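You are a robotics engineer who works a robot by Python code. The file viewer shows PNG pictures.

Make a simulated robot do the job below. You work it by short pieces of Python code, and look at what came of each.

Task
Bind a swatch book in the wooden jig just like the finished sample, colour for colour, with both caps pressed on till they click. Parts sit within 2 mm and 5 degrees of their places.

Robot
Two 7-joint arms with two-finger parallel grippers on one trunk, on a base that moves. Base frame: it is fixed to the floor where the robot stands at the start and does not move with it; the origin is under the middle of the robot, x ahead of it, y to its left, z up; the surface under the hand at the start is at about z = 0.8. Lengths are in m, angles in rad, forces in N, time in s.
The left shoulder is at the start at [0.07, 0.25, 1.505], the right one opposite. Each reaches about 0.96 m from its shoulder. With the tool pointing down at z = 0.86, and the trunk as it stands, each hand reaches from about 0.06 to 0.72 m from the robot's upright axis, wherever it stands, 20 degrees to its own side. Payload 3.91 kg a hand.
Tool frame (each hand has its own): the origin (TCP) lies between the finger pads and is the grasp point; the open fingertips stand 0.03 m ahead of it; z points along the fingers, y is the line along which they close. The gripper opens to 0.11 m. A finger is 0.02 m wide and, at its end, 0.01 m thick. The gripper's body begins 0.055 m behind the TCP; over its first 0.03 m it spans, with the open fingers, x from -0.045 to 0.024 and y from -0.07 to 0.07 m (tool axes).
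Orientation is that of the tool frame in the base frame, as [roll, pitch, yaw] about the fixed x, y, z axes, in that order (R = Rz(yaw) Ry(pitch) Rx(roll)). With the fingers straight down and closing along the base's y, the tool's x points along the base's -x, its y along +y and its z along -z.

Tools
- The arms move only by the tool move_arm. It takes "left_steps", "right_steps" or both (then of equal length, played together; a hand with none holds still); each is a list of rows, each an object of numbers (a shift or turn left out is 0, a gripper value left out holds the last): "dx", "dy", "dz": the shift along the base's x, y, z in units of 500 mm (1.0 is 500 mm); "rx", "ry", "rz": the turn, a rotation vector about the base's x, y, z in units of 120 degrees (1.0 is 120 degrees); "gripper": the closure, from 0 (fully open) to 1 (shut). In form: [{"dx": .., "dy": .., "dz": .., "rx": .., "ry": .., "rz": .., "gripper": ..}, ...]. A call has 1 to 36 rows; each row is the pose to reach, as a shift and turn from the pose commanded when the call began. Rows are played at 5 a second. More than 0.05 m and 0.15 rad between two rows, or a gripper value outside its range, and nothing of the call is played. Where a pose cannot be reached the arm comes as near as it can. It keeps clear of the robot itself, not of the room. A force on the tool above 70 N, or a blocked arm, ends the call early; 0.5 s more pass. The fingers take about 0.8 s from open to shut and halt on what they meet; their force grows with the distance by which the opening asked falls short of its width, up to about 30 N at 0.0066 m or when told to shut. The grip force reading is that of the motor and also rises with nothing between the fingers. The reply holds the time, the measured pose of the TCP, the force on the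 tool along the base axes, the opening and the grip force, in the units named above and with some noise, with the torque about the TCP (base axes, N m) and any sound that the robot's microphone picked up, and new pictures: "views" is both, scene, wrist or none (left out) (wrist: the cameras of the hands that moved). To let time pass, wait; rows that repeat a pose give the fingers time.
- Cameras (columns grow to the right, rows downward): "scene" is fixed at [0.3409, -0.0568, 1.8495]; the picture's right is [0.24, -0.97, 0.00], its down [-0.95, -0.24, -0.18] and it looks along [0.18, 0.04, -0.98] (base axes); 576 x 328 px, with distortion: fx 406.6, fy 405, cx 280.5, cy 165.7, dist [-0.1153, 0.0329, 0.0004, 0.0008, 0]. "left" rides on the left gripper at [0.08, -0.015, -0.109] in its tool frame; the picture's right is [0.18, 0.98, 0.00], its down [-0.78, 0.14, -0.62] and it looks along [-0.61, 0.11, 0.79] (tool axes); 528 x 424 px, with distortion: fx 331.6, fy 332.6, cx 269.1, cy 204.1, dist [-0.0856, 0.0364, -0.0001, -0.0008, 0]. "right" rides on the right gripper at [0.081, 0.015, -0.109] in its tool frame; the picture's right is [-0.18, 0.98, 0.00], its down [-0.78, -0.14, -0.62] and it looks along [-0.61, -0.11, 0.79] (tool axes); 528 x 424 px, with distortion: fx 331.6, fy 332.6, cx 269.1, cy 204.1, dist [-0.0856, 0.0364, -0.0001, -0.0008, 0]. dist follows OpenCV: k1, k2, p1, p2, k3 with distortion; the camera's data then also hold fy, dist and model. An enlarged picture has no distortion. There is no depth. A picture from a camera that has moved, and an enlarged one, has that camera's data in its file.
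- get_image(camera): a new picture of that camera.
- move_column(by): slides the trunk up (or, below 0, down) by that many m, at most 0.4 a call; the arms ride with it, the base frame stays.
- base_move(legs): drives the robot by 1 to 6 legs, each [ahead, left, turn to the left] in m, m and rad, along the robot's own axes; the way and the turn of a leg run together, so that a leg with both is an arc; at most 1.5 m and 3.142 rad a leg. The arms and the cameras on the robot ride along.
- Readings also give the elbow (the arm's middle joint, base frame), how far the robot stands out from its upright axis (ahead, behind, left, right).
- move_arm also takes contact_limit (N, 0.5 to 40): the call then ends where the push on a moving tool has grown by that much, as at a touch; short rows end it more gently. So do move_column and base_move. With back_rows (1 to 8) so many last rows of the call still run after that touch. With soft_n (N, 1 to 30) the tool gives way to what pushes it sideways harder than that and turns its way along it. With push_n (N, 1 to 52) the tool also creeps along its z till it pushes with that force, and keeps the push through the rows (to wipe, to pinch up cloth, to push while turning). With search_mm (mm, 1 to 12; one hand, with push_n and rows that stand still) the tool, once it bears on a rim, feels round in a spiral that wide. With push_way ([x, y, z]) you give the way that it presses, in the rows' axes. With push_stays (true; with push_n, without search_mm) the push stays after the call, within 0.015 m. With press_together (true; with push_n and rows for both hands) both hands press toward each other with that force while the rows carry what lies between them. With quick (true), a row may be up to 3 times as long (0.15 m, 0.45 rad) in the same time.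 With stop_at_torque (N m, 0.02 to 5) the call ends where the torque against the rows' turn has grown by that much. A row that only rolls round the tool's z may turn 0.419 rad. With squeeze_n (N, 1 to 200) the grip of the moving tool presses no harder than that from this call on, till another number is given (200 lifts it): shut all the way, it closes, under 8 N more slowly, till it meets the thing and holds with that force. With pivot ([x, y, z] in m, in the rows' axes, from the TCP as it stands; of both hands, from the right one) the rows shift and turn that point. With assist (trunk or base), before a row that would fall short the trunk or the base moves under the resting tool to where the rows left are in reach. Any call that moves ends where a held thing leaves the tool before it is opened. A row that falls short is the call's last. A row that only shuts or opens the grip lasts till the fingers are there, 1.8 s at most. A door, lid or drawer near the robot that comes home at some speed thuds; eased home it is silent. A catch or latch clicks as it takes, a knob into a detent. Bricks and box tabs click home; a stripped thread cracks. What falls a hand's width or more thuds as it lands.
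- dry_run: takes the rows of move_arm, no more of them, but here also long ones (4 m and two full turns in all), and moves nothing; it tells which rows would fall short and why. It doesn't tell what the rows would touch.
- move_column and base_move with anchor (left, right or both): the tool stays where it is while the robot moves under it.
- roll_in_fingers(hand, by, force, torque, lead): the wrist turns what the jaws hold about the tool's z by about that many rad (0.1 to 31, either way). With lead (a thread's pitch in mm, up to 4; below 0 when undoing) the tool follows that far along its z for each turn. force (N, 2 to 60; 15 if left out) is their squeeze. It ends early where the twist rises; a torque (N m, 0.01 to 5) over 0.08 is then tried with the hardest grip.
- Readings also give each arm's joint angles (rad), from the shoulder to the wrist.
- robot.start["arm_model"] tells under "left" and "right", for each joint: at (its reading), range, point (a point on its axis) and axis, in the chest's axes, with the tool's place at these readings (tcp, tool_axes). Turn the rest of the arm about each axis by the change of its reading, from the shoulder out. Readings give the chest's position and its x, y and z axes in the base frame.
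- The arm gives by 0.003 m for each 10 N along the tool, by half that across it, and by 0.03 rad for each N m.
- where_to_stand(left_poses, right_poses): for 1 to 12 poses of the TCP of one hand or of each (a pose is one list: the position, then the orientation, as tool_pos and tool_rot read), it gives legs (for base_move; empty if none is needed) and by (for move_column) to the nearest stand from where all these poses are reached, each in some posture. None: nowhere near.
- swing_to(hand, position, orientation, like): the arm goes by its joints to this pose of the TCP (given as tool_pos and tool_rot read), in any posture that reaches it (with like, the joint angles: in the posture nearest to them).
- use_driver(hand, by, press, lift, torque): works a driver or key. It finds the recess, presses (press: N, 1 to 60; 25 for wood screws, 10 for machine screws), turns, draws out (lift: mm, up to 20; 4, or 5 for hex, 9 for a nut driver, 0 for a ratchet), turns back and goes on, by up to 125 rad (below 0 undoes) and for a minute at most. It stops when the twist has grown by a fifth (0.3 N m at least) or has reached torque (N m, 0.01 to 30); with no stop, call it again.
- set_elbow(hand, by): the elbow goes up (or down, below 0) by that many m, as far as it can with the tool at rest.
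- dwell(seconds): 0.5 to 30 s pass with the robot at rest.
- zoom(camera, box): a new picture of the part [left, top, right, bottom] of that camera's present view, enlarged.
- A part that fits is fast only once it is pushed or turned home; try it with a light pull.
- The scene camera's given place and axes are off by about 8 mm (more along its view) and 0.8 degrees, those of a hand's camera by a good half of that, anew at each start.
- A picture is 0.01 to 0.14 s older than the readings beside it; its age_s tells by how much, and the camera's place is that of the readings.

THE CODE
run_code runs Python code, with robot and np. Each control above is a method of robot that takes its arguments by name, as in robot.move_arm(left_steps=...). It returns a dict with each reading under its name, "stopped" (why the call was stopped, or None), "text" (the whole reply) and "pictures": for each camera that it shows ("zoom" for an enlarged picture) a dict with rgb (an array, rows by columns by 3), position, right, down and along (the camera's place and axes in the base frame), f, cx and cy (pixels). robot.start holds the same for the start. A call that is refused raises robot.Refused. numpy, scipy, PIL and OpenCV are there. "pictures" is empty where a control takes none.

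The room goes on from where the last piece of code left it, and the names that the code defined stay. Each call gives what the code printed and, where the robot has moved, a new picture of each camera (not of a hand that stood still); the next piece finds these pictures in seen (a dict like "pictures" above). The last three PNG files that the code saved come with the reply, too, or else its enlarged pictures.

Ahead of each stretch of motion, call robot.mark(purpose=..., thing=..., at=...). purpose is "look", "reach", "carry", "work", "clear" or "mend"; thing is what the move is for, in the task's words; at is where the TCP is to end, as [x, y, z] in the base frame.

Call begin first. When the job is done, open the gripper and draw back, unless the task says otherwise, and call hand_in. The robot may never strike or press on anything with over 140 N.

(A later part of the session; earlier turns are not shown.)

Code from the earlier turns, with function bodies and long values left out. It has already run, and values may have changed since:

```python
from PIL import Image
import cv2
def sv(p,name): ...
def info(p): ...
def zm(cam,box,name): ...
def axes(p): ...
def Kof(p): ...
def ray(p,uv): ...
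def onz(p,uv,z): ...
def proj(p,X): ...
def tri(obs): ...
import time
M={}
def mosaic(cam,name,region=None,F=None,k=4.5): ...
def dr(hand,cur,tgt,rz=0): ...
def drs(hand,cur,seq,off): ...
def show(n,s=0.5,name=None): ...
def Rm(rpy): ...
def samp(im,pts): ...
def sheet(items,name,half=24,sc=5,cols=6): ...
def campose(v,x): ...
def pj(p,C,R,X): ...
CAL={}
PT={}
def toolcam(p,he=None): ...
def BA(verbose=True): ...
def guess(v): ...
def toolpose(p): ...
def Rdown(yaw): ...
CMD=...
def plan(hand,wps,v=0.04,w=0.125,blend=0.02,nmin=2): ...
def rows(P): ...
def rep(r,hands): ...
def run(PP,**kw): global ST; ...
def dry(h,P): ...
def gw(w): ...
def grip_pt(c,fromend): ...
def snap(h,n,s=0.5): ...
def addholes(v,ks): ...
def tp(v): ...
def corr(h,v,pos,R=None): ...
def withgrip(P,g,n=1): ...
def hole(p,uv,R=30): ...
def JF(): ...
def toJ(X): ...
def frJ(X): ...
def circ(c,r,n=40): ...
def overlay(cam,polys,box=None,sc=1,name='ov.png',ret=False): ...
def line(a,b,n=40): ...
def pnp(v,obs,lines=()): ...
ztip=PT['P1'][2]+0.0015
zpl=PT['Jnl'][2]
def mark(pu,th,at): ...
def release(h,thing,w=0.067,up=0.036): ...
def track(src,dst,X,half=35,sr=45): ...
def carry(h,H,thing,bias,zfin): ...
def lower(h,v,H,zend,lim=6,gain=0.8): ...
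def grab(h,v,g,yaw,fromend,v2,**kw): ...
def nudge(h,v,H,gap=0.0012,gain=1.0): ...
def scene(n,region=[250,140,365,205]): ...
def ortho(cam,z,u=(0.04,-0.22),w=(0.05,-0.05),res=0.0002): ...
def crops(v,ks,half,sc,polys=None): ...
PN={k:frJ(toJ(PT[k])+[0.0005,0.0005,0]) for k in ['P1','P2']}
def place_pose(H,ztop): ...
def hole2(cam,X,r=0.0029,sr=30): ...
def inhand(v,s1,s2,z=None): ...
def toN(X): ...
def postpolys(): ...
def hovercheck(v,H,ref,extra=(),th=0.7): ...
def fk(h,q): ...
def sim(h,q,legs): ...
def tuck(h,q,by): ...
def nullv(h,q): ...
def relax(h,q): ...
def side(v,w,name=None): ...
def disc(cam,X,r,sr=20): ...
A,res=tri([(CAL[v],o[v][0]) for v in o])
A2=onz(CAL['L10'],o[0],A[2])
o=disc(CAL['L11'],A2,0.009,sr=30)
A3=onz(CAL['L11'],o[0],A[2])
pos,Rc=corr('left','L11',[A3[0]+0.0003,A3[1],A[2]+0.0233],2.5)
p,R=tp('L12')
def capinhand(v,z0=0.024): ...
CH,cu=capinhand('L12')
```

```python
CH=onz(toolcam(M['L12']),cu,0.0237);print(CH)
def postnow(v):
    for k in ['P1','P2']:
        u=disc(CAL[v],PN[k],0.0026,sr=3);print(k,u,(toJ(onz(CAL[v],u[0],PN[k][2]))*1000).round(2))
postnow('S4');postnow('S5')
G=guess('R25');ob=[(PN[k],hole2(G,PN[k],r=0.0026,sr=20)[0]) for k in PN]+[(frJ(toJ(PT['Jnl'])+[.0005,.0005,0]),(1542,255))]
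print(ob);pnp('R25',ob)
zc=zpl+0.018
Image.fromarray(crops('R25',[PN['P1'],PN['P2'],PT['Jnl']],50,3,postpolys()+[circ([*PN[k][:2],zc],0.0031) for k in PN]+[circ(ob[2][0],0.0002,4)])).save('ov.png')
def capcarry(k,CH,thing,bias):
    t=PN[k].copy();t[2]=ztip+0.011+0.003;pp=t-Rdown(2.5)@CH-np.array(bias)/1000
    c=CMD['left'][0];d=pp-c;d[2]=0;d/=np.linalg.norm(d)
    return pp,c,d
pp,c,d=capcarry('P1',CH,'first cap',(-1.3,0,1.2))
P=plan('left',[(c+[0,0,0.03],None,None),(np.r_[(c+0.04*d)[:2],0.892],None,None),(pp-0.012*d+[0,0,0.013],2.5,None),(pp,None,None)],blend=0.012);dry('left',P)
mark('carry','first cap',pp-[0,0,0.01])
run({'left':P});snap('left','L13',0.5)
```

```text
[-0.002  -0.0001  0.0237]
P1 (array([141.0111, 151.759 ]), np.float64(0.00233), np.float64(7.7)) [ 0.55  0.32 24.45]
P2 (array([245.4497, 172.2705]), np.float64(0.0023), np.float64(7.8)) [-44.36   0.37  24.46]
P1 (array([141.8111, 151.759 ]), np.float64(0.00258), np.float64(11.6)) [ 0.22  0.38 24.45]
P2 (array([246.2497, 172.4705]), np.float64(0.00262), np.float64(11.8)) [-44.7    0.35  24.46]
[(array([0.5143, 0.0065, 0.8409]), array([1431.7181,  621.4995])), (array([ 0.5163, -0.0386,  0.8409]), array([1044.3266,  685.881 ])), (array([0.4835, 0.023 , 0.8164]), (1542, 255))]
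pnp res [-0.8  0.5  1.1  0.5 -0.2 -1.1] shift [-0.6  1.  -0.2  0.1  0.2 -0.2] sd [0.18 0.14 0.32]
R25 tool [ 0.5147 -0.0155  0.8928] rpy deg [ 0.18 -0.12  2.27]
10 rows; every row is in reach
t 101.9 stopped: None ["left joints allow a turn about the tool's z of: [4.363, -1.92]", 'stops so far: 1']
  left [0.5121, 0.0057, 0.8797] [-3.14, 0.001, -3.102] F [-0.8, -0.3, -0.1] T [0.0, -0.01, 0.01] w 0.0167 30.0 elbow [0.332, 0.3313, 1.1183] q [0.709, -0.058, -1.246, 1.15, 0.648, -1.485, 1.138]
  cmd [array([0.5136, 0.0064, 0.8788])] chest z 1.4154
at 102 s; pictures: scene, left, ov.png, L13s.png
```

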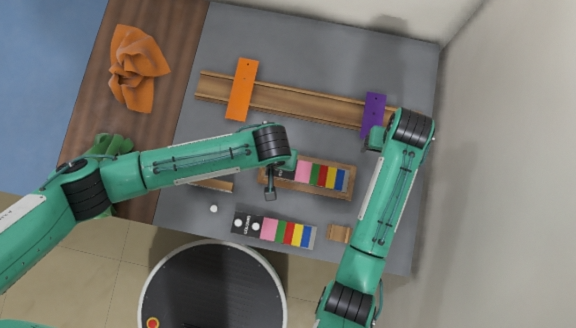

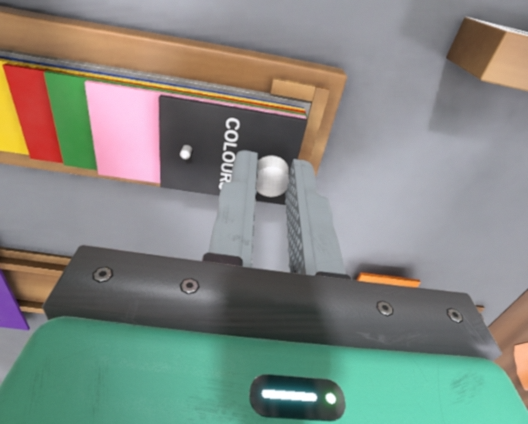

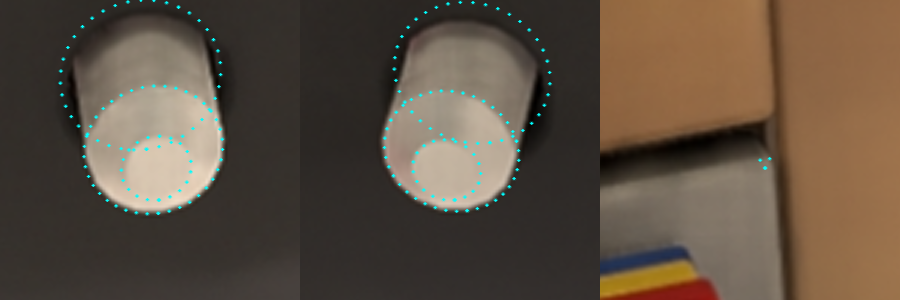

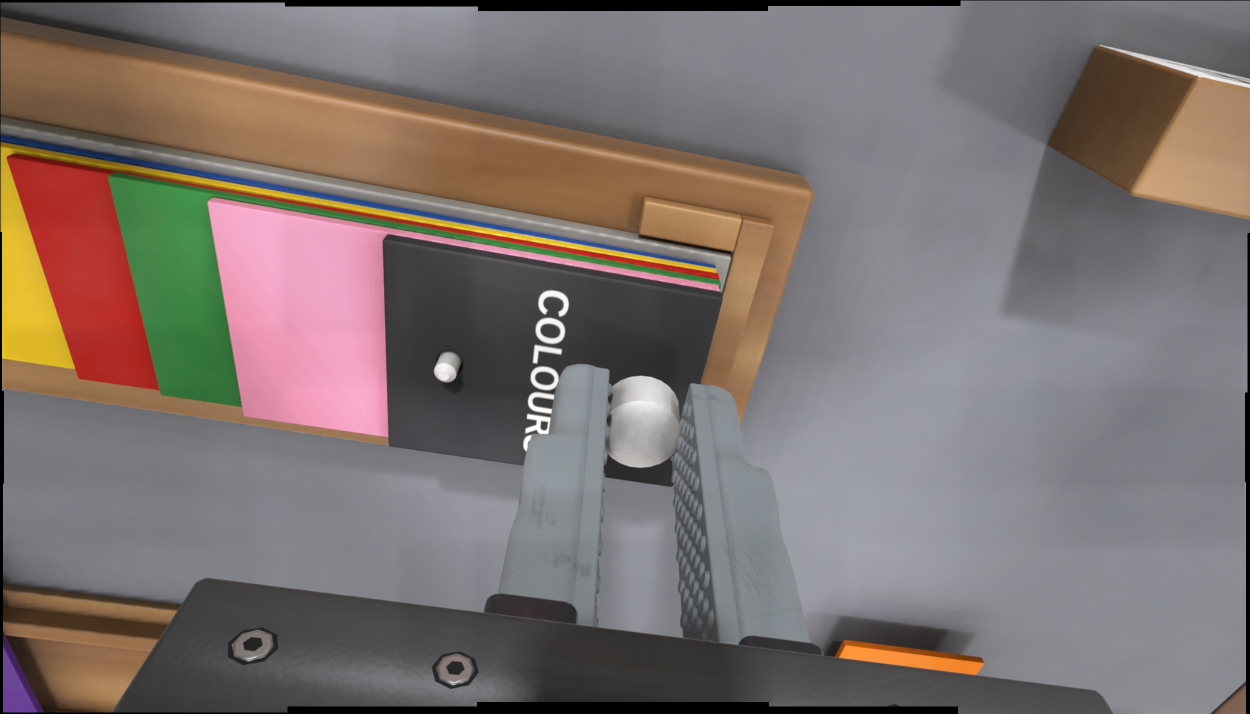

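```python
REFC=[('R25',onz(CAL['R25'],uv,z)) for uv,z in [((1205,478),zc),((1228,600),zc),((1245,690),zc),((1000,868),zc),((552,505),zc-0.004),((240,553),zc-0.010),((1333,200),zpl),((1542,250),zpl),((468,915),zpl+0.009),((855,462),zc-0.001)]]
def capcheck(v,k,CH,ref,other=None):
    obs=[]
    if other:obs.append((PN[other],hole2(guess(v),PN[other],r=0.0026,sr=20)[0]))
    for s,X in ref:
        u,d,c=track(s,v,X,half=30);print('  trk',d.round(1),round(c,2),end='')
        if c>0.75:obs.append((X,u))
    print();p,R=pnp(v,obs);b=p+R@(CH+[0,0,0.011]);print('cap bottom - post tip, mm',((b-PN[k]-[0,0,0.0015])*1000).round(2),'actual-cmd',((p-M[v]['cmd'][0])*1000).round(1))
    Image.fromarray(crops(v,[PN['P2'],PN['P1']],70,2)).save('ov.png')
    return b-PN[k]-[0,0,0.0015]
X,cu2=capinhand('L13');print(cu,cu2)
e=capcheck('L13','P1',CH,REFC,'P2')
```

```text
(array([1280.7263,  870.1477]), np.float64(0.009), np.float64(4.5)) cap top in tool [-0.0021  0.0002  0.024 ]
[1279.1263  870.3477] [1280.7263  870.1477]
  trk [-13.1  13.4] 0.91  trk [-12.4  11.3] 0.94  trk [-11.8   9.8] 0.91  trk [-8.6  7.2] 0.8  trk [-5.7 13.5] 0.64  trk [34.2 18. ] 0.63  trk [-16.1  10.7] 0.77  trk [-18.2  10.8] 0.95  trk [-3.9  7.2] 0.88  trk [-8.4 11.2] 0.7
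pnp res [ 0.5  0.7 -0.8 -2.2 -0.7 -1.7 -0.6 -1.3 -0.7  0.2  0.6  2.4  1.8  0.6 -0.1  1.4] shift [-2.1  1.3  0.8 -0.1  0.1 -0. ] sd [0.14 0.13 0.18]
L13 tool [0.511  0.0071 0.8801] rpy deg [-0.07  0.07  2.27]
cap bottom - post tip, mm [-1.41  0.57  3.  ] actual-cmd [-2.7  0.6  1.3]
at 102 s; pictures: ih.png, ov.png
```

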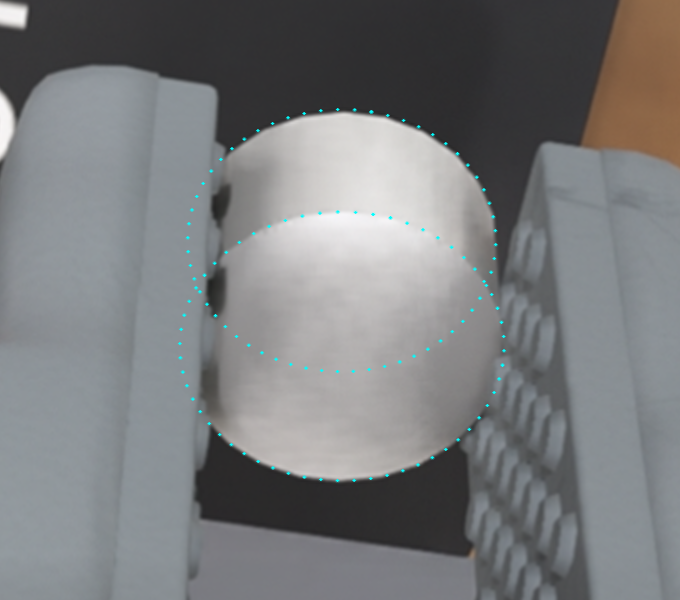

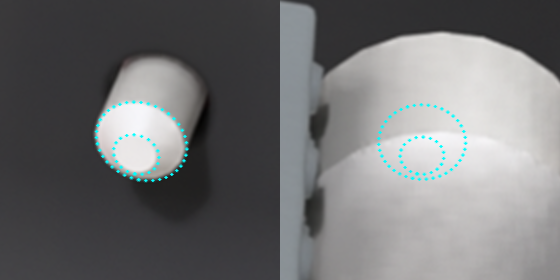

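```python
CH=onz(toolcam(M['L13']),cu2,0.0237);e=e+[0,0.0002,0]
c=CMD['left'][0];a=c-[e[0],e[1],0.0015];b=a-[0,0,e[2]+0.008-0.0015]
r=run({'left':plan('left',[(a,None,None),(b,None,None)],v=0.0025,blend=0.0003)},contact_limit=5)
snap('left','L14',0);capinhand('L14');e=capcheck('L14','P1',CH,REFC,'P2')
```

```text
t 104.0 stopped: stopped in row 7 (left hand): the force on the tool changed by as much as was asked; the commanded pose now lies on the row's line, as far along as the tool got ["left joints allow a turn about the tool's z of: [4.363, -1.745]", 'stops so far: 1', "stopped in row 7 (left hand): the force on the tool changed by as much as was asked; the commanded pose now lies on the row's line, as far along as the tool got"]
  left [0.5129, 0.0046, 0.8734] [-3.139, -0.002, -3.104] F [-2.3, 1.2, 1.0] T [0.02, 0.04, 0.0] w 0.0167 29.5 elbow [0.3272, 0.3248, 1.1194] q [0.707, -0.068, -1.246, 1.119, 0.646, -1.466, 1.126]
  cmd [array([0.5129, 0.0046, 0.8734])] chest z 1.4162
(array([1280.7263,  870.3477]), np.float64(0.00897), np.float64(5.0)) cap top in tool [-0.0024  0.0002  0.0245]
  trk [-11.1  -0.2] 0.93  trk [-10.3  -1.5] 0.85  trk [-9.8 -2.5] 0.78  trk [-6.9 -3.8] 0.8  trk [-5.3 -0.6] 0.65  trk [44.8  5.7] 0.62  trk [-13.7  -4. ] 0.75  trk [-16.2  -3.1] 0.96  trk [-3.9 -3.1] 0.88  trk [-6.9 -3.6] 0.66
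pnp res [ 0.5  1.1 -0.7 -1.7 -0.8 -1.2 -0.7 -0.8 -0.9  0.1  2.2  2.   0.5  0.6] shift [-0.7  1.3  1.4 -0.1  0.3  0.2] sd [0.14 0.13 0.18]
L14 tool [0.5123 0.006  0.8727] rpy deg [-0.18  0.11  2.26]
cap bottom - post tip, mm [-0.12 -0.44 -4.39] actual-cmd [-0.6  1.4 -0.7]
at 104 s; pictures: scene, left, ih.png, ov.png
```

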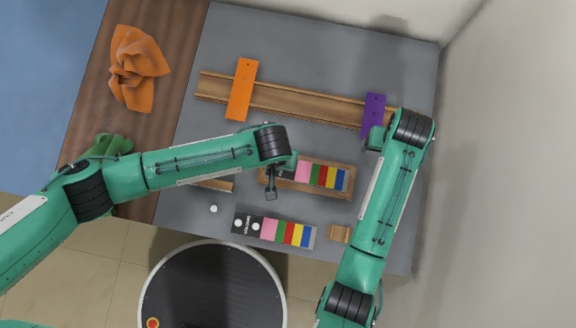

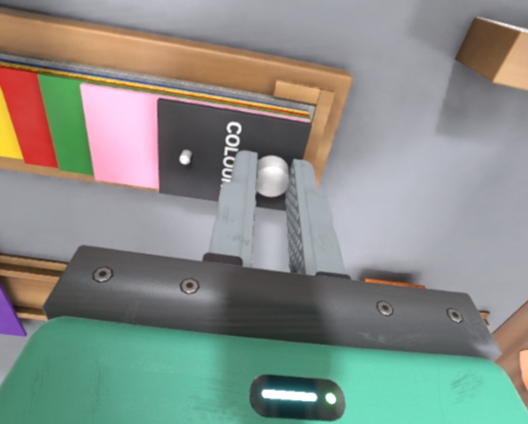

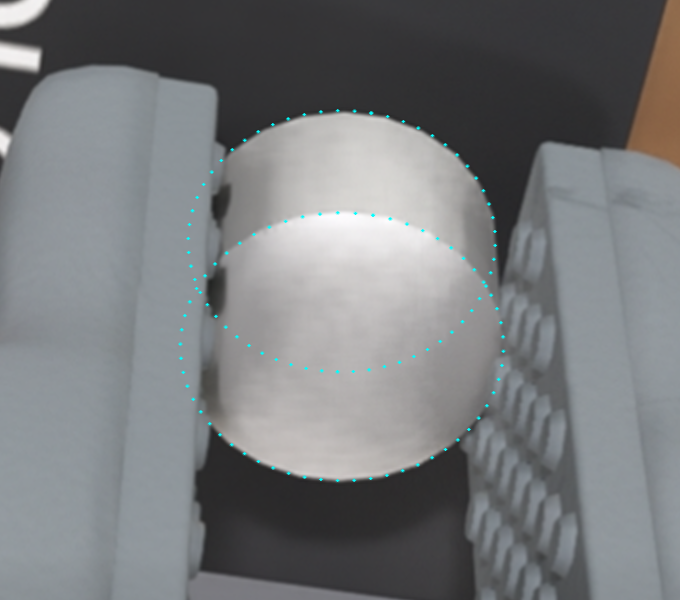

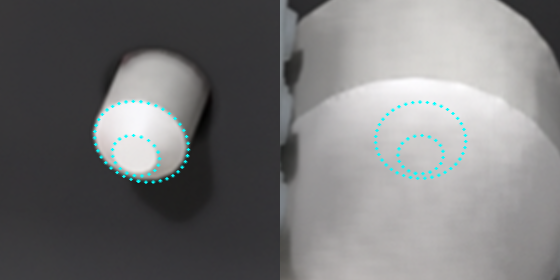

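```python
mark('work','first cap',CMD['left'][0]-[0,0,0.004])
r=run({'left':np.array([[-0.0003,0.0002,0,0,0,0,1.0]]*7)},push_n=24)
snap('left','L15',0);X,cu3=capinhand('L15');e=capcheck('L15','P1',CH,REFC,'P2')
```

```text
t 105.5 stopped: None ["left joints allow a turn about the tool's z of: [4.363, -1.745]", 'heard: snap', 'stops so far: 1']
  left [0.5134, 0.0055, 0.8682] [-3.141, 0.0, -3.096] F [-5.1, 6.0, 20.7] T [0.08, 0.12, 0.05] w 0.0169 29.6 elbow [0.3247, 0.3203, 1.1176] q [0.703, -0.08, -1.244, 1.087, 0.639, -1.45, 1.121]
  cmd [array([0.5134, 0.0055, 0.8682])] chest z 1.4159
(array([1285.9263,  824.5477]), np.float64(0.00784), np.float64(4.7)) cap top in tool [-0.0088  0.0021  0.0443]
  trk [-19.5   2.6] 0.92  trk [-18.5   1.4] 0.84  trk [-18.    0.5] 0.69  trk [-15.8  -1.2] 0.79  trk [-16.1   0.1] 0.64  trk [38.   8.7] 0.2  trk [-18.1   0.8] 0.71  trk [-22.1   2.4] 0.91  trk [-16.1  -0.9] 0.87  trk [-16.  -2.] 0.65
pnp res [ 1.2 -0.2 -1.1 -1.1 -1.  -0.5 -1.2  1.3  1.4 -0.3  1.   1. ] shift [-0.9  2.   0.5 -0.1  0.6 -0.6] sd [0.14 0.13 0.17]
L15 tool [0.5129 0.0061 0.8673] rpy deg [-0.03 -0.06  2.6 ]
cap bottom - post tip, mm [ 0.59 -0.18 -9.81] actual-cmd [-0.5  0.6 -0.9]
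at 106 s; pictures: scene, left, ih.png, ov.png
```

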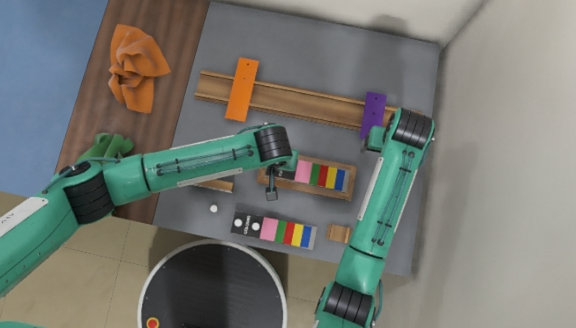

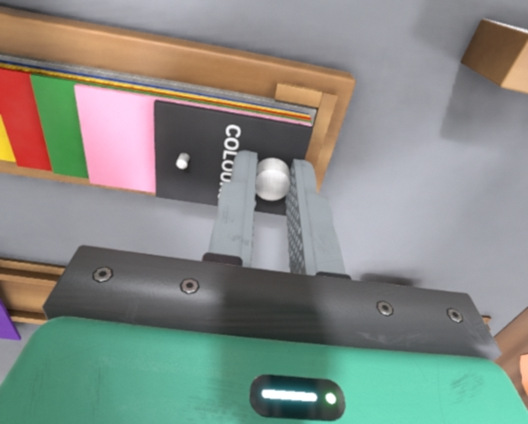

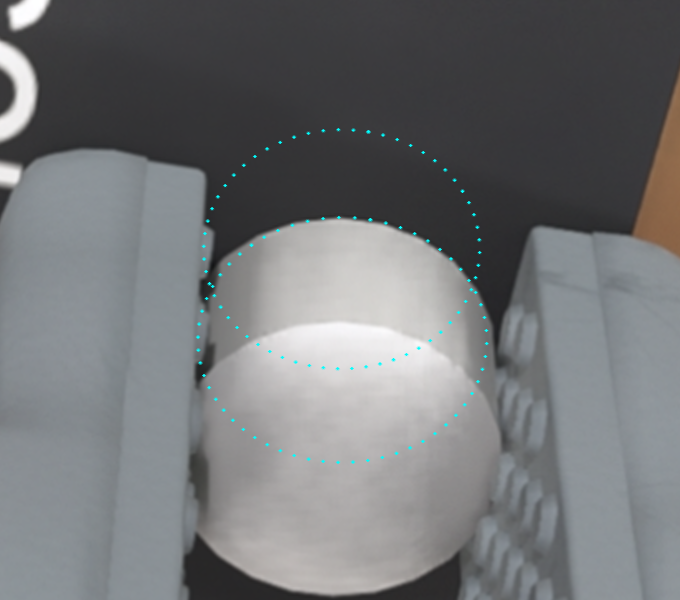

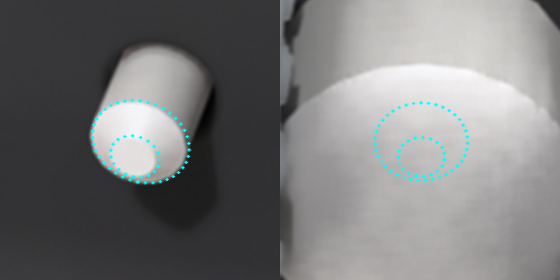

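```python
r=run({'left':np.array([[0,0,0.00125,0,0,0,1.0],[0,0,0.0025,0,0,0,1.0]])})
F=r['left_contact_force']
if F[2]>-0.5:
    up=F[2]*0.00027+0.0022
    r=run({'left':np.array([[0,0,up*s,0,0,0,1.0] for s in (0.4,0.75,1)])})
snap('left','L16',0)
a=[M[v]['rgb'][380:1000,700:1700] for v in ['L15','L16']]
Image.fromarray(cv2.resize(np.hstack(a),None,fx=0.7,fy=0.7,interpolation=cv2.INTER_AREA)).save('o.png')
def shift(v1,v2,uv,h=30,s=40):
    x,y=map(int,uv);C=cv2.matchTemplate(M[v2]['rgb'][y-h-s:y+h+s,x-h-s:x+h+s],M[v1]['rgb'][y-h:y+h,x-h:x+h],cv2.TM_CCOEFF_NORMED);j,i=np.unravel_index(C.argmax(),C.shape);return int(i-s),int(j-s),round(float(C.max()),2)
for n,X in [('text',REFC[0][1]),('post2',PN['P2']),('jig guide',REFC[6][1]),('jig corner',frJ([0.0338,-0.0462,-0.005]))]:print(n,shift('L15','L16',proj(CAL['L15'],X)))
```

```text
t 106.2 stopped: None ["left joints allow a turn about the tool's z of: [4.363, -1.745]", 'stops so far: 1']
  left [0.5133, 0.0055, 0.8682] [-3.141, 0.001, -3.096] F [-3.0, 2.9, 16.1] T [0.07, 0.08, 0.02] w 0.0164 29.9 elbow [0.3287, 0.3214, 1.1167] q [0.702, -0.077, -1.244, 1.096, 0.637, -1.452, 1.124]
  cmd [array([0.5134, 0.0055, 0.8707])] chest z 1.4156
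t 106.8 stopped: None ["left joints allow a turn about the tool's z of: [4.363, -1.745]", 'stops so far: 1']
  left [0.5133, 0.0055, 0.8682] [-3.141, 0.002, -3.095] F [-0.9, -1.1, 1.2] T [0.01, -0.01, 0.05] w 0.0164 29.7 elbow [0.3298, 0.3242, 1.1167] q [0.7, -0.073, -1.244, 1.105, 0.635, -1.456, 1.127]
  cmd [array([0.5134, 0.0055, 0.8772])] chest z 1.4157
text (0, 0, 1.0)
post2 (0, 0, 1.0)
jig guide (0, 0, 1.0)
jig corner (0, 0, 1.0)
at 107 s; pictures: scene, o.png
```

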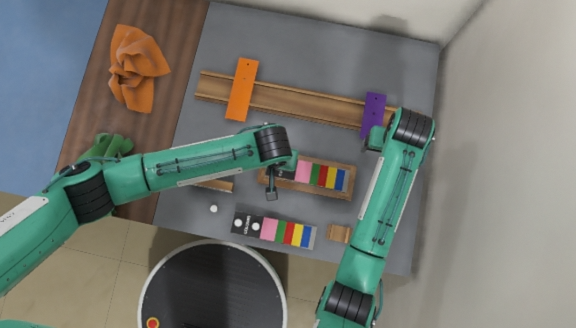

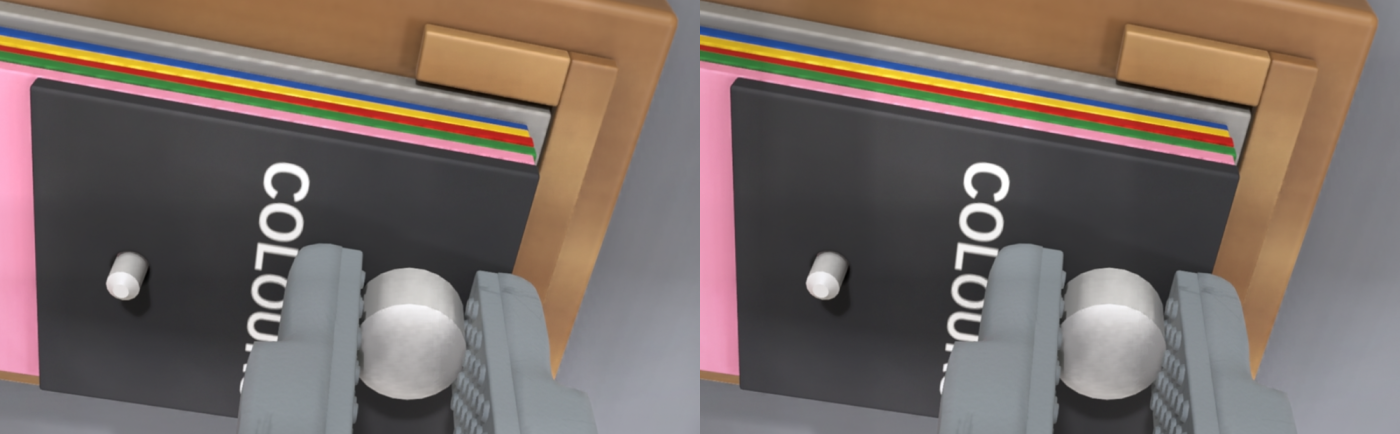

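```python
CMD['left'][0]=np.array([0.5147,0.0058,0.8662]);CMD['left'][1]=Rdown(2.5)
r=run({'left':np.array([[0,0,0.0013,0,0,0,1.0],[0,0,0.0026,0,0,0,1.0]])})
snap('left','L17',0)
a=[M[v]['rgb'][380:1000,700:1700] for v in ['L16','L17']]
Image.fromarray(cv2.resize(np.hstack(a),None,fx=0.7,fy=0.7,interpolation=cv2.INTER_AREA)).save('o.png')
for n,X in [('text',REFC[0][1]),('post2',PN['P2']),('jig guide',REFC[6][1]),('jig corner',frJ([0.0338,-0.0462,-0.005]))]:print(n,shift('L16','L17',proj(CAL['L15'],X)))
print('sign',shift('L16','L17',(2330,400)),'rack',shift('L16','L17',(60,1330)))
```

```text
t 107.5 stopped: None ["left joints allow a turn about the tool's z of: [4.363, -1.745]", 'stops so far: 1']
  left [0.5137, 0.0053, 0.8684] [3.14, 0.0, -3.095] F [0.2, -1.6, -2.4] T [0.06, 0.01, -0.04] w 0.0164 29.8 elbow [0.3271, 0.3278, 1.1176] q [0.7, -0.072, -1.243, 1.112, 0.635, -1.463, 1.129]
  cmd [array([0.5147, 0.0058, 0.8688])] chest z 1.4159
text (0, 0, 1.0)
post2 (0, -1, 1.0)
jig guide (-7, -1, 1.0)
jig corner (-10, -1, 1.0)
Traceback (most recent call last):
  File "code77", line 8, in <module>
    print('sign',shift('L16','L17',(2330,400)),'rack',shift('L16','L17',(60,1330)))
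                                                      ~~~~~^^^^^^^^^^^^^^^^^^^^^^^
  File "code76", line 11, in shift
    x,y=map(int,uv);C=cv2.matchTemplate(M[v2]['rgb'][y-h-s:y+h+s,x-h-s:x+h+s],M[v1]['rgb'][y-h:y+h,x-h:x+h],cv2.TM_CCOEFF_NORMED);j,i=np.unravel_index(C.argmax(),C.shape);return int(i-s),int(j-s),round(float(C.max()),2)
                      ~~~~~~~~~~~~~~~~~^^^^^^^^^^^^^^^^^^^^^^^^^^^^^^^^^^^^^^^^^^^^^^^^^^^^^^^^^^^^^^^^^^^^^^^^^^^^^^^^^^^^^^^^^^
cv2.error: OpenCV(4.12.0) /io/opencv/modules/imgproc/src/templmatch.cpp:1179: error: (-215:Assertion failed) _img.size().height <= _templ.size().height && _img.size().width <= _templ.size().width in function 'matchTemplate'
at 108 s; pictures: scene, o.png
```

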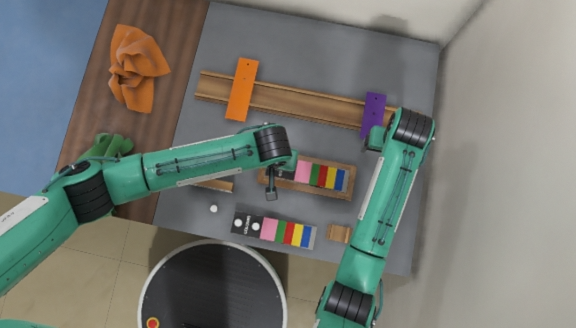

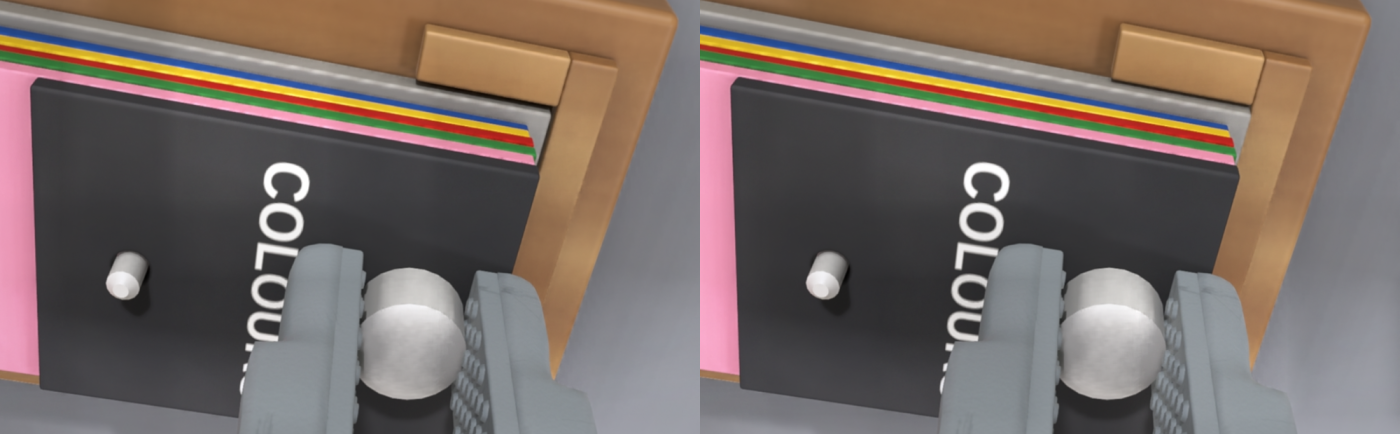

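```python
c=CMD['left'][0];mark('clear','first cap',c+[0,0,0.022]);G0=gw(0.032)
run({'left':np.array([[0,-0.0005,-0.0022,0,0,0,1.0],[0,-0.0005,-0.0022,0,0,0,G0],[0,-0.0005,0.001,0,0,0,G0],[0,-0.0005,0.01,0,0,0,G0],[0,-0.0005,0.022,0,0,0,G0]])})
snap('left','L18',0.4)
scene('S6',[170,180,270,240]);o=disc(CAL['S6'],onz(CAL['S0'],(404,1038),A[2]),0.009,sr=10);print(o);B=onz(CAL['S6'],o[0],A[2]);print(B);assert o[2]>6
mark('reach','second cap',[B[0],B[1],0.8335])
P=plan('left',[([B[0]+0.012,B[1]-0.008,0.89],2.5,None),([B[0]+0.0015,B[1],0.851],None,None)],blend=0.012);dry('left',P)
run({'left':P});snap('left','L19',0.3);CAL['L19']=guess('L19');p,R=tp('L19')
o=disc(CAL['L19'],B,0.009,sr=30);print(o);B3=onz(CAL['L19'],o[0],A[2]);print(B3,'in tool',R.T@(B3-p))
scene('S7');Image.fromarray(ortho(CAL['S7'],0.0)).save('o2.png')
```

```text
t 109.2 stopped: None ["left joints allow a turn about the tool's z of: [4.363, -1.745]", 'stops so far: 1']
  left [0.5135, 0.0034, 0.8915] [3.139, -0.002, -3.094] F [-0.1, 0.0, -1.1] T [-0.01, 0.02, -0.02] w 0.0318 0.0 elbow [0.3307, 0.3263, 1.1201] q [0.712, -0.063, -1.229, 1.164, 0.642, -1.515, 1.145]
  cmd [array([0.5147, 0.0053, 0.8908])] chest z 1.4159
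(array([274.0692, 172.8935]), np.float64(0.00903), np.float64(10.1))
[0.3728 0.1278 0.8104]
8 rows; every row is in reach
t 111.3 stopped: None ["left joints allow a turn about the tool's z of: [5.061, -2.443]", 'stops so far: 1']
  left [0.3734, 0.1283, 0.8512] [3.141, 0.001, -3.095] F [0.5, 0.5, 0.1] T [-0.02, 0.02, 0.0] w 0.0318 0.1 elbow [0.2467, 0.4757, 1.0763] q [0.476, 0.314, -1.318, 1.696, 0.534, -1.525, 1.309]
  cmd [array([0.3743, 0.1278, 0.851 ])] chest z 1.417
L19 tool [0.3737 0.128  0.8514] rpy deg [ 0.08 -0.09  2.64]
(array([1274.928 ,  768.8997]), np.float64(0.00892), np.float64(8.2))
[0.3732 0.127  0.8104] in tool [ 0.0007 -0.0011  0.041 ]
at 111 s; pictures: scene, left, L18s.png, L19s.png, o2.png
```

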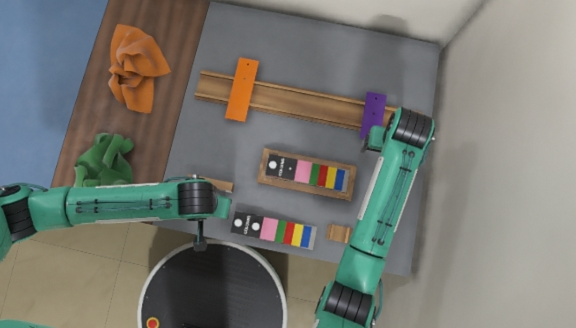

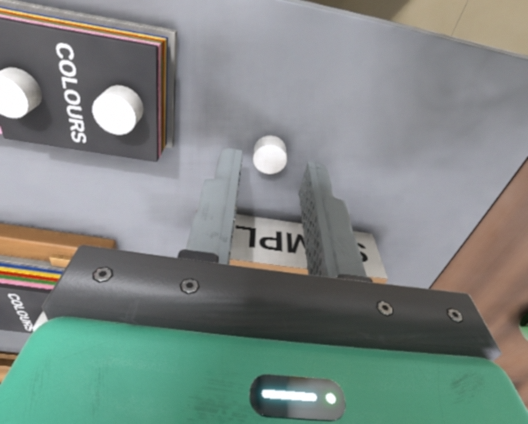

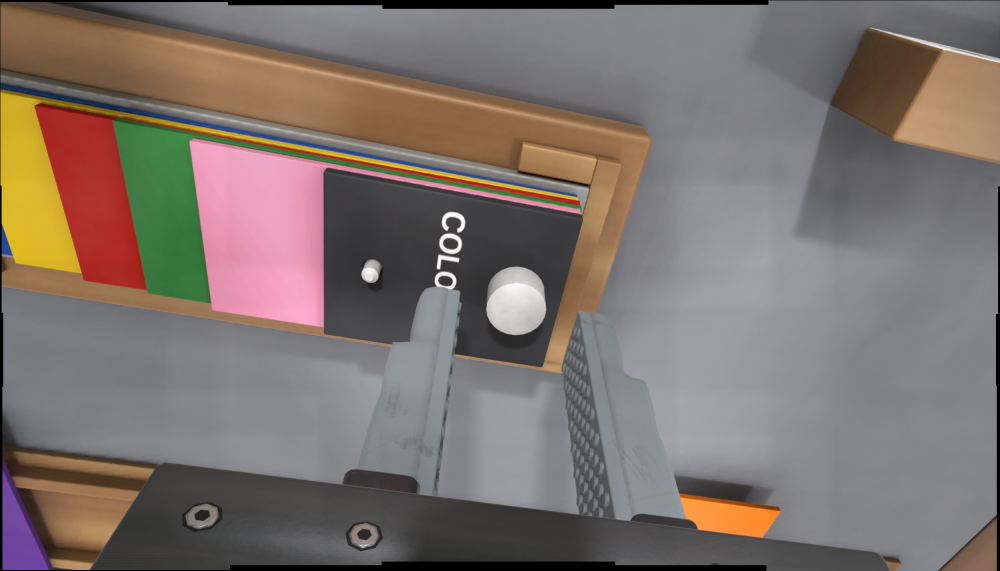

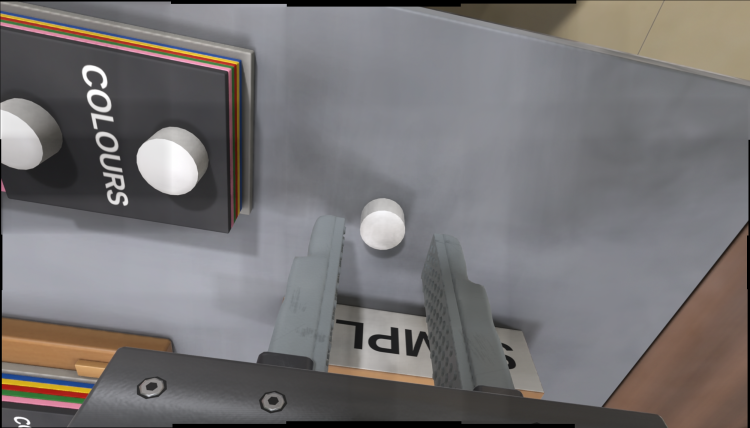

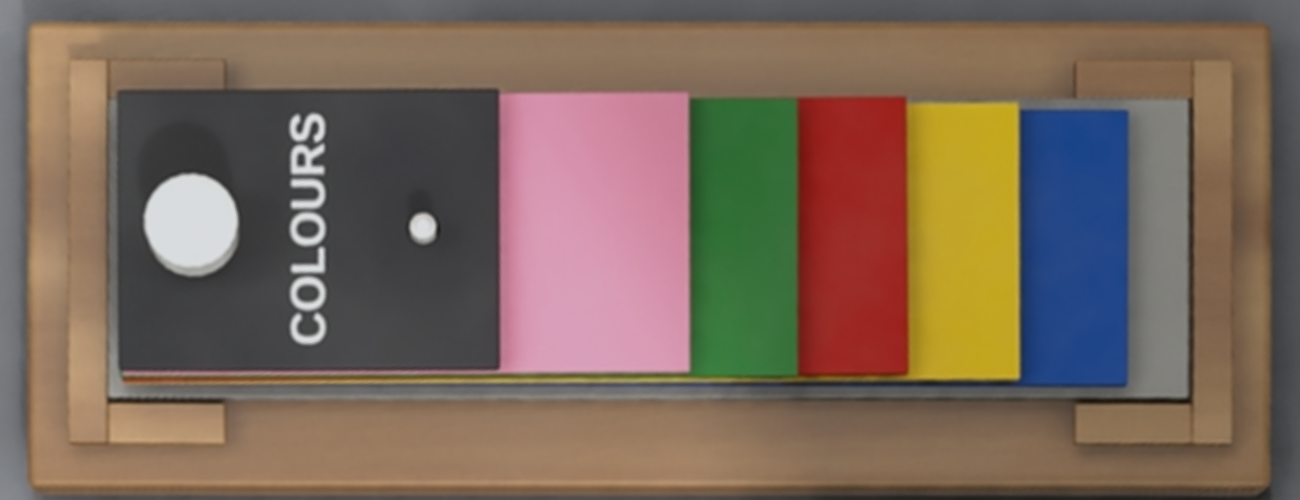

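```python
pos,Rc=corr('left','L19',[B3[0]+0.0006,B3[1],A[2]+0.0238],2.5)
run({'left':withgrip(plan('left',[(pos,Rc,None)],v=0.012),1.0)})
snap('left','L20',0);CAL['L20']=guess('L20');p,R=tp('L20')
X,cu=capinhand('L20');print('by height',p[2]-A[2])
capcheck('L18','P1',CH,REFC,'P2')
```

```text
t 113.0 stopped: None ["left joints allow a turn about the tool's z of: [5.061, -2.443]", 'stops so far: 1']
  left [0.3734, 0.1261, 0.8347] [3.139, 0.0, -3.105] F [0.3, -0.3, -1.0] T [0.0, -0.05, 0.0] w 0.0168 29.5 elbow [0.246, 0.4736, 1.0722] q [0.468, 0.3, -1.325, 1.648, 0.524, -1.489, 1.288]
  cmd [array([0.3743, 0.1268, 0.8338])] chest z 1.417
L20 tool [0.3734 0.1254 0.8331] rpy deg [ 0.09 -0.01  2.13]
(array([1283.7263,  844.7477]), np.float64(0.00886), np.float64(3.8)) cap top in tool [-0.0001  0.0001  0.0262]
by height 0.022738939915307288
  trk [-15.3   8.4] 0.91  trk [-14.2   6.8] 0.95  trk [ -8.1 -42.9] 0.36  trk [-10.9   4.4] 0.84  trk [-9.7  8.7] 0.65  trk [-7.2  9.7] 0.84  trk [-20.    5.7] 0.81  trk [-20.2   5.2] 0.9  trk [-7.9  5.7] 0.9  trk [-11.7   7.5] 0.78
pnp res [ 0.3  0.4 -0.9 -2.1 -1.  -1.8 -0.6 -0.8 -0.3  0.5  2.3  2.2  2.   1.3  0.9 -0.6 -2.2  0.6] shift [-1.6  1.6  1.1  0.1  0.4  0.7] sd [0.14 0.14 0.15]
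L18 tool [0.5128 0.0053 0.8911] rpy deg [0.03 0.13 2.78]
cap bottom - post tip, mm [ 0.33 -0.99 14.07] actual-cmd [-1.9 -0.   0.3]
at 113 s; pictures: scene, left, ih.png, ov.png
```

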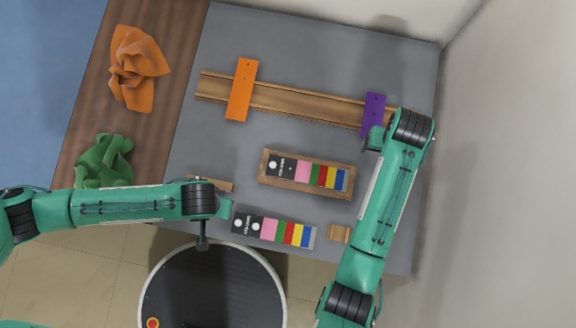

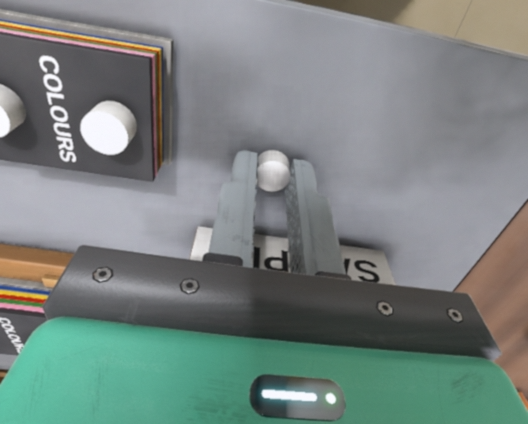

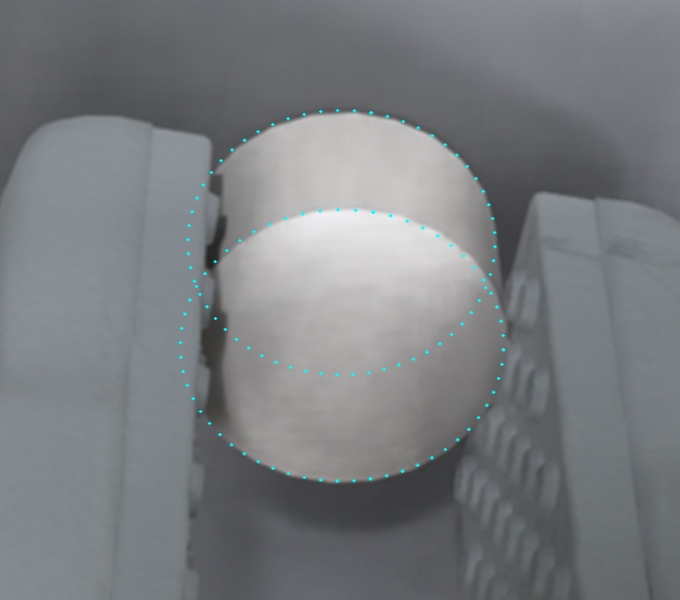

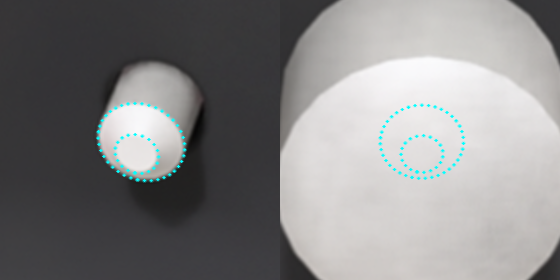

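```python
CH=onz(toolcam(M['L20']),cu,0.0245);print(CH)
REFD=[('L18',onz(CAL['L18'],np.array(uv)/0.4,z)) for uv,z in [((453,222),zc),((450,243),zc),((326,173),zc-0.001),((192,143),zc-0.004),((38,106),zc-0.010),((521,147),zpl),((590,186),zpl),((84,281),zpl+0.009),((213,311),zpl+0.015),((543,366),zc),((581,216),zc)]]
pp,c,d=capcarry('P2',CH,'second cap',(-2.3,0.3,1.2))
P=plan('left',[(c+[0,0,0.04],None,None),(np.r_[(c+0.025*d)[:2],0.892],None,None),(pp-0.012*d+[0,0,0.013],2.5,None),(pp,None,None)],blend=0.012);dry('left',P)
mark('carry','second cap',pp-[0,0,0.01])
run({'left':P});snap('left','L21',0.4)
X,cu2=capinhand('L21');print(cu,cu2)
e=capcheck('L21','P2',CH,REFD)
```

```text
[ 0.0009 -0.0001  0.0245]
9 rows; every row is in reach
t 115.3 stopped: None ["left joints allow a turn about the tool's z of: [4.363, -1.047]", 'stops so far: 1']
  left [0.5177, -0.0407, 0.8807] [-3.141, 0.005, -3.096] F [-0.6, -0.5, 0.1] T [0.02, 0.0, -0.01] w 0.0168 30.5 elbow [0.3281, 0.2764, 1.1292] q [0.724, -0.187, -1.225, 0.988, 0.611, -1.457, 1.122]
  cmd [array([ 0.5195, -0.0387,  0.8796])] chest z 1.417
(array([1283.9263,  844.9477]), np.float64(0.00889), np.float64(4.9)) cap top in tool [0.0001 0.0001 0.0257]
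[1283.7263  844.7477] [1283.9263  844.9477]
  trk [-5.3  9.4] 0.92  trk [-4.9  8.4] 0.91  trk [-1.6 10.8] 0.87  trk [ 2.1 11.8] 0.91  trk [ 7.4 12.9] 0.93  trk [-13.4  10.1] 0.87  trk [-13.8   8.7] 0.96  trk [3.9 5.8] 0.99  trk [0.1 4.4] 0.88  trk [-7.6  3.3] 0.86  trk [-12.3   9. ] 0.67
pnp res [-2.2 -0.9 -2.2 -0.9 -1.7 -0.2 -0.5  0.1 -0.2  0.3  3.7  0.9  2.2  0.6  1.1  0.   1.1  0.5 -0.8 -0.3] shift [-1.8 -0.1  1.6  0.3  0.8  0.2] sd [0.12 0.14 0.12]
L21 tool [ 0.5169 -0.0391  0.881 ] rpy deg [-0.05 -0.16  2.72]
cap bottom - post tip, mm [-0.17 -0.64  3.13] actual-cmd [-2.6 -0.3  1.4]
at 115 s; pictures: scene, left, L21s.png, ih.png, ov.png
```

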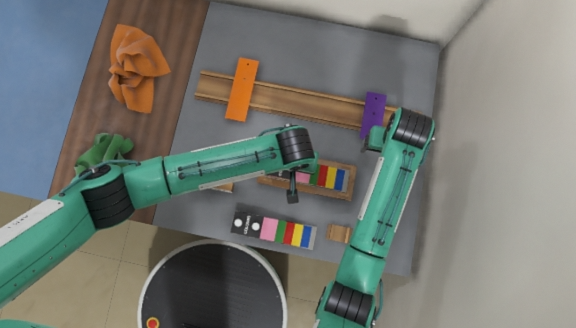

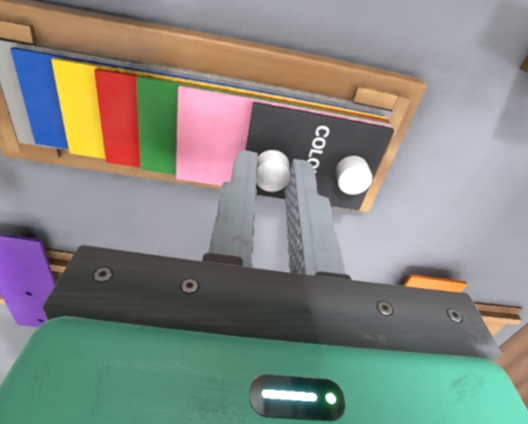

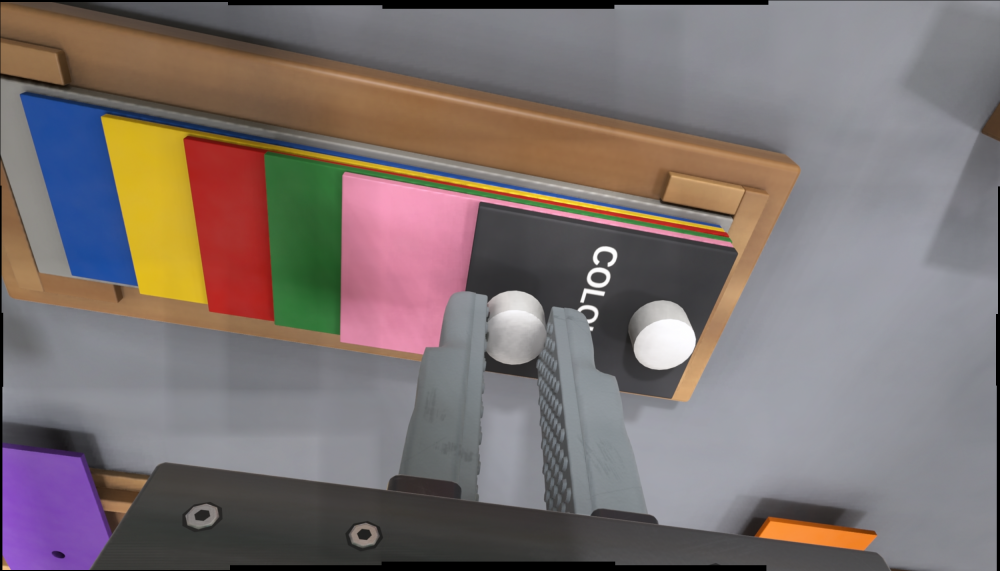

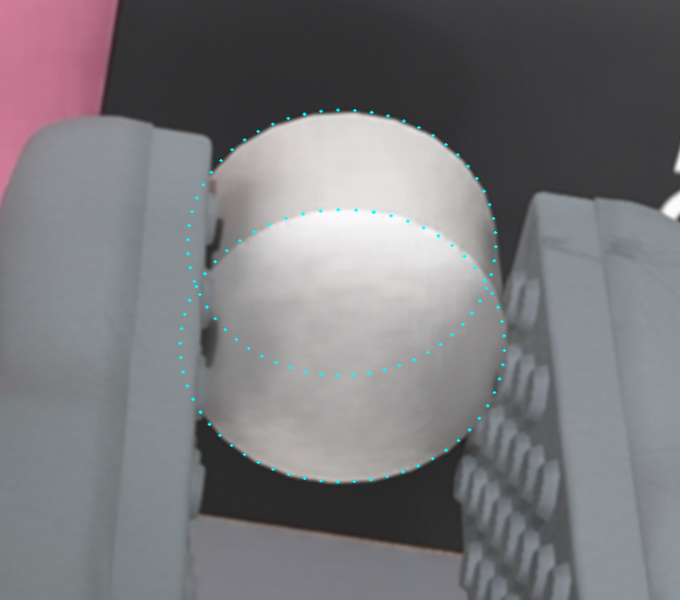

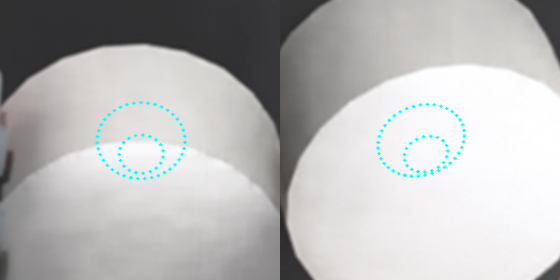

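```python
c=CMD['left'][0].copy();a=c+[-0.0001,0.0005,-0.0015];b=a-[0,0,e[2]+0.0055-0.0015]
r=run({'left':plan('left',[(a,None,None),(b,None,None)],v=0.0025,blend=0.0003)},contact_limit=5)
snap('left','L22',0);capinhand('L22');e=capcheck('L22','P2',CH,REFD)
```

```text
t 117.2 stopped: stopped in row 6 (left hand): the force on the tool changed by as much as was asked; the commanded pose now lies on the row's line, as far along as the tool got ["left joints allow a turn about the tool's z of: [4.363, -0.873]", 'stops so far: 1', "stopped in row 6 (left hand): the force on the tool changed by as much as was asked; the commanded pose now lies on the row's line, as far along as the tool got"]
  left [0.5158, -0.0403, 0.8749] [-3.141, 0.002, -3.096] F [-2.0, 0.1, 0.4] T [0.03, 0.1, -0.01] w 0.0168 30.2 elbow [0.3247, 0.2771, 1.128] q [0.719, -0.195, -1.225, 0.963, 0.609, -1.442, 1.114]
  cmd [array([ 0.5158, -0.0403,  0.8749])] chest z 1.417
(array([1283.9263,  844.9477]), np.float64(0.00889), np.float64(5.0)) cap top in tool [0.0001 0.0001 0.0257]
  trk [-3.8  0.8] 0.93  trk [-3.6  0.3] 0.93  trk [-2.3 -0.8] 0.86  trk [-1.1 -1.2] 0.91  trk [ 1.6 -1.4] 0.91  trk [-10.3  -0.8] 0.85  trk [-10.6  -0.7] 0.95  trk [-0.9 -3.5] 0.97  trk [-3.  -3.8] 0.83  trk [-6.1 -1. ] 0.83  trk [-7.9 -0.1] 0.64
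pnp res [-2.3 -1.9 -2.2 -1.8 -1.7  0.1 -0.4  0.6 -0.5  0.9  3.3  1.3  2.7  0.7  0.8  0.7  1.2  0.9 -0.5 -1.7] shift [-0.4  0.3  1.1  0.3  1.  -0.9] sd [0.12 0.13 0.11]
L22 tool [ 0.5167 -0.0392  0.8744] rpy deg [ 0.07 -0.    2.71]
cap bottom - post tip, mm [-0.5  -0.73 -3.44] actual-cmd [ 0.9  1.1 -0.5]
at 117 s; pictures: scene, left, ih.png, ov.png
```

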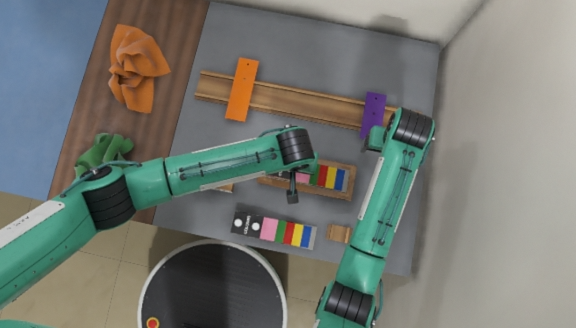

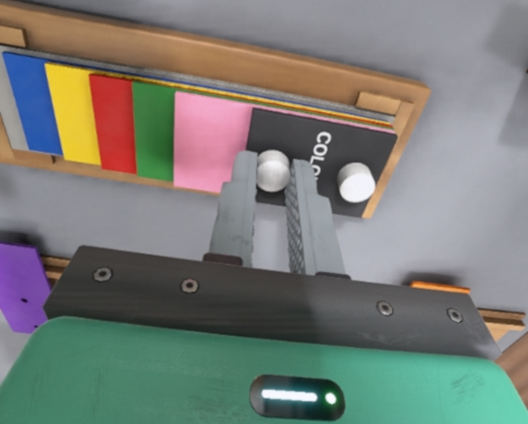

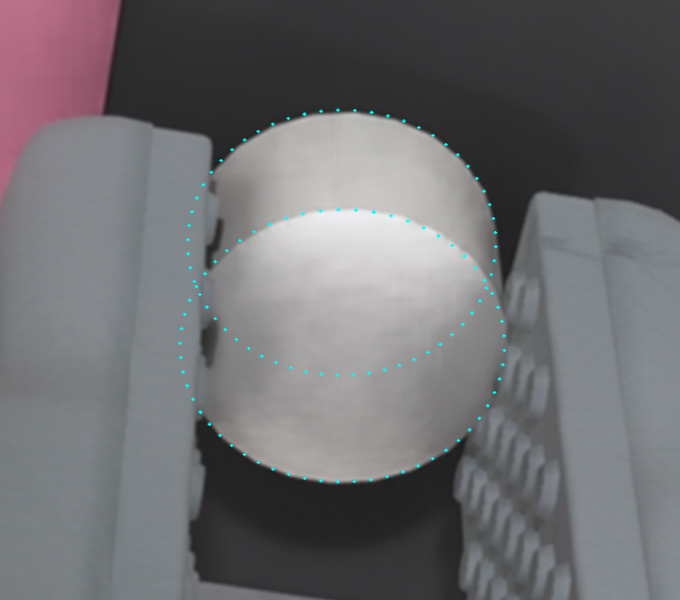

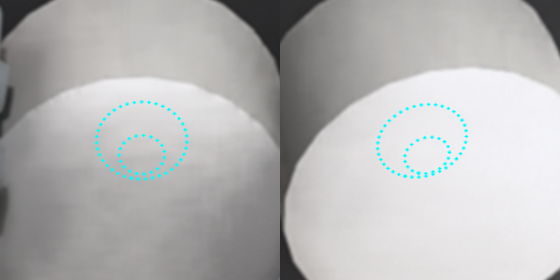

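```python
mark('work','second cap',CMD['left'][0]-[0,0,0.005])
r=run({'left':np.array([[-0.0006,0.0004,0,0,0,0,1.0]]*7)},push_n=24)
```

```text
t 118.8 stopped: None ["left joints allow a turn about the tool's z of: [4.189, -0.698]", 'heard: snap', 'stops so far: 1']
  left [0.5185, -0.0402, 0.8683] [-3.141, 0.005, -3.095] F [-3.6, 3.3, 19.5] T [0.1, 0.08, 0.0] w 0.0169 29.2 elbow [0.3239, 0.2737, 1.1303] q [0.717, -0.204, -1.223, 0.932, 0.604, -1.421, 1.1]
  cmd [array([ 0.5185, -0.0402,  0.8683])] chest z 1.4162
at 119 s; pictures: scene, left
```

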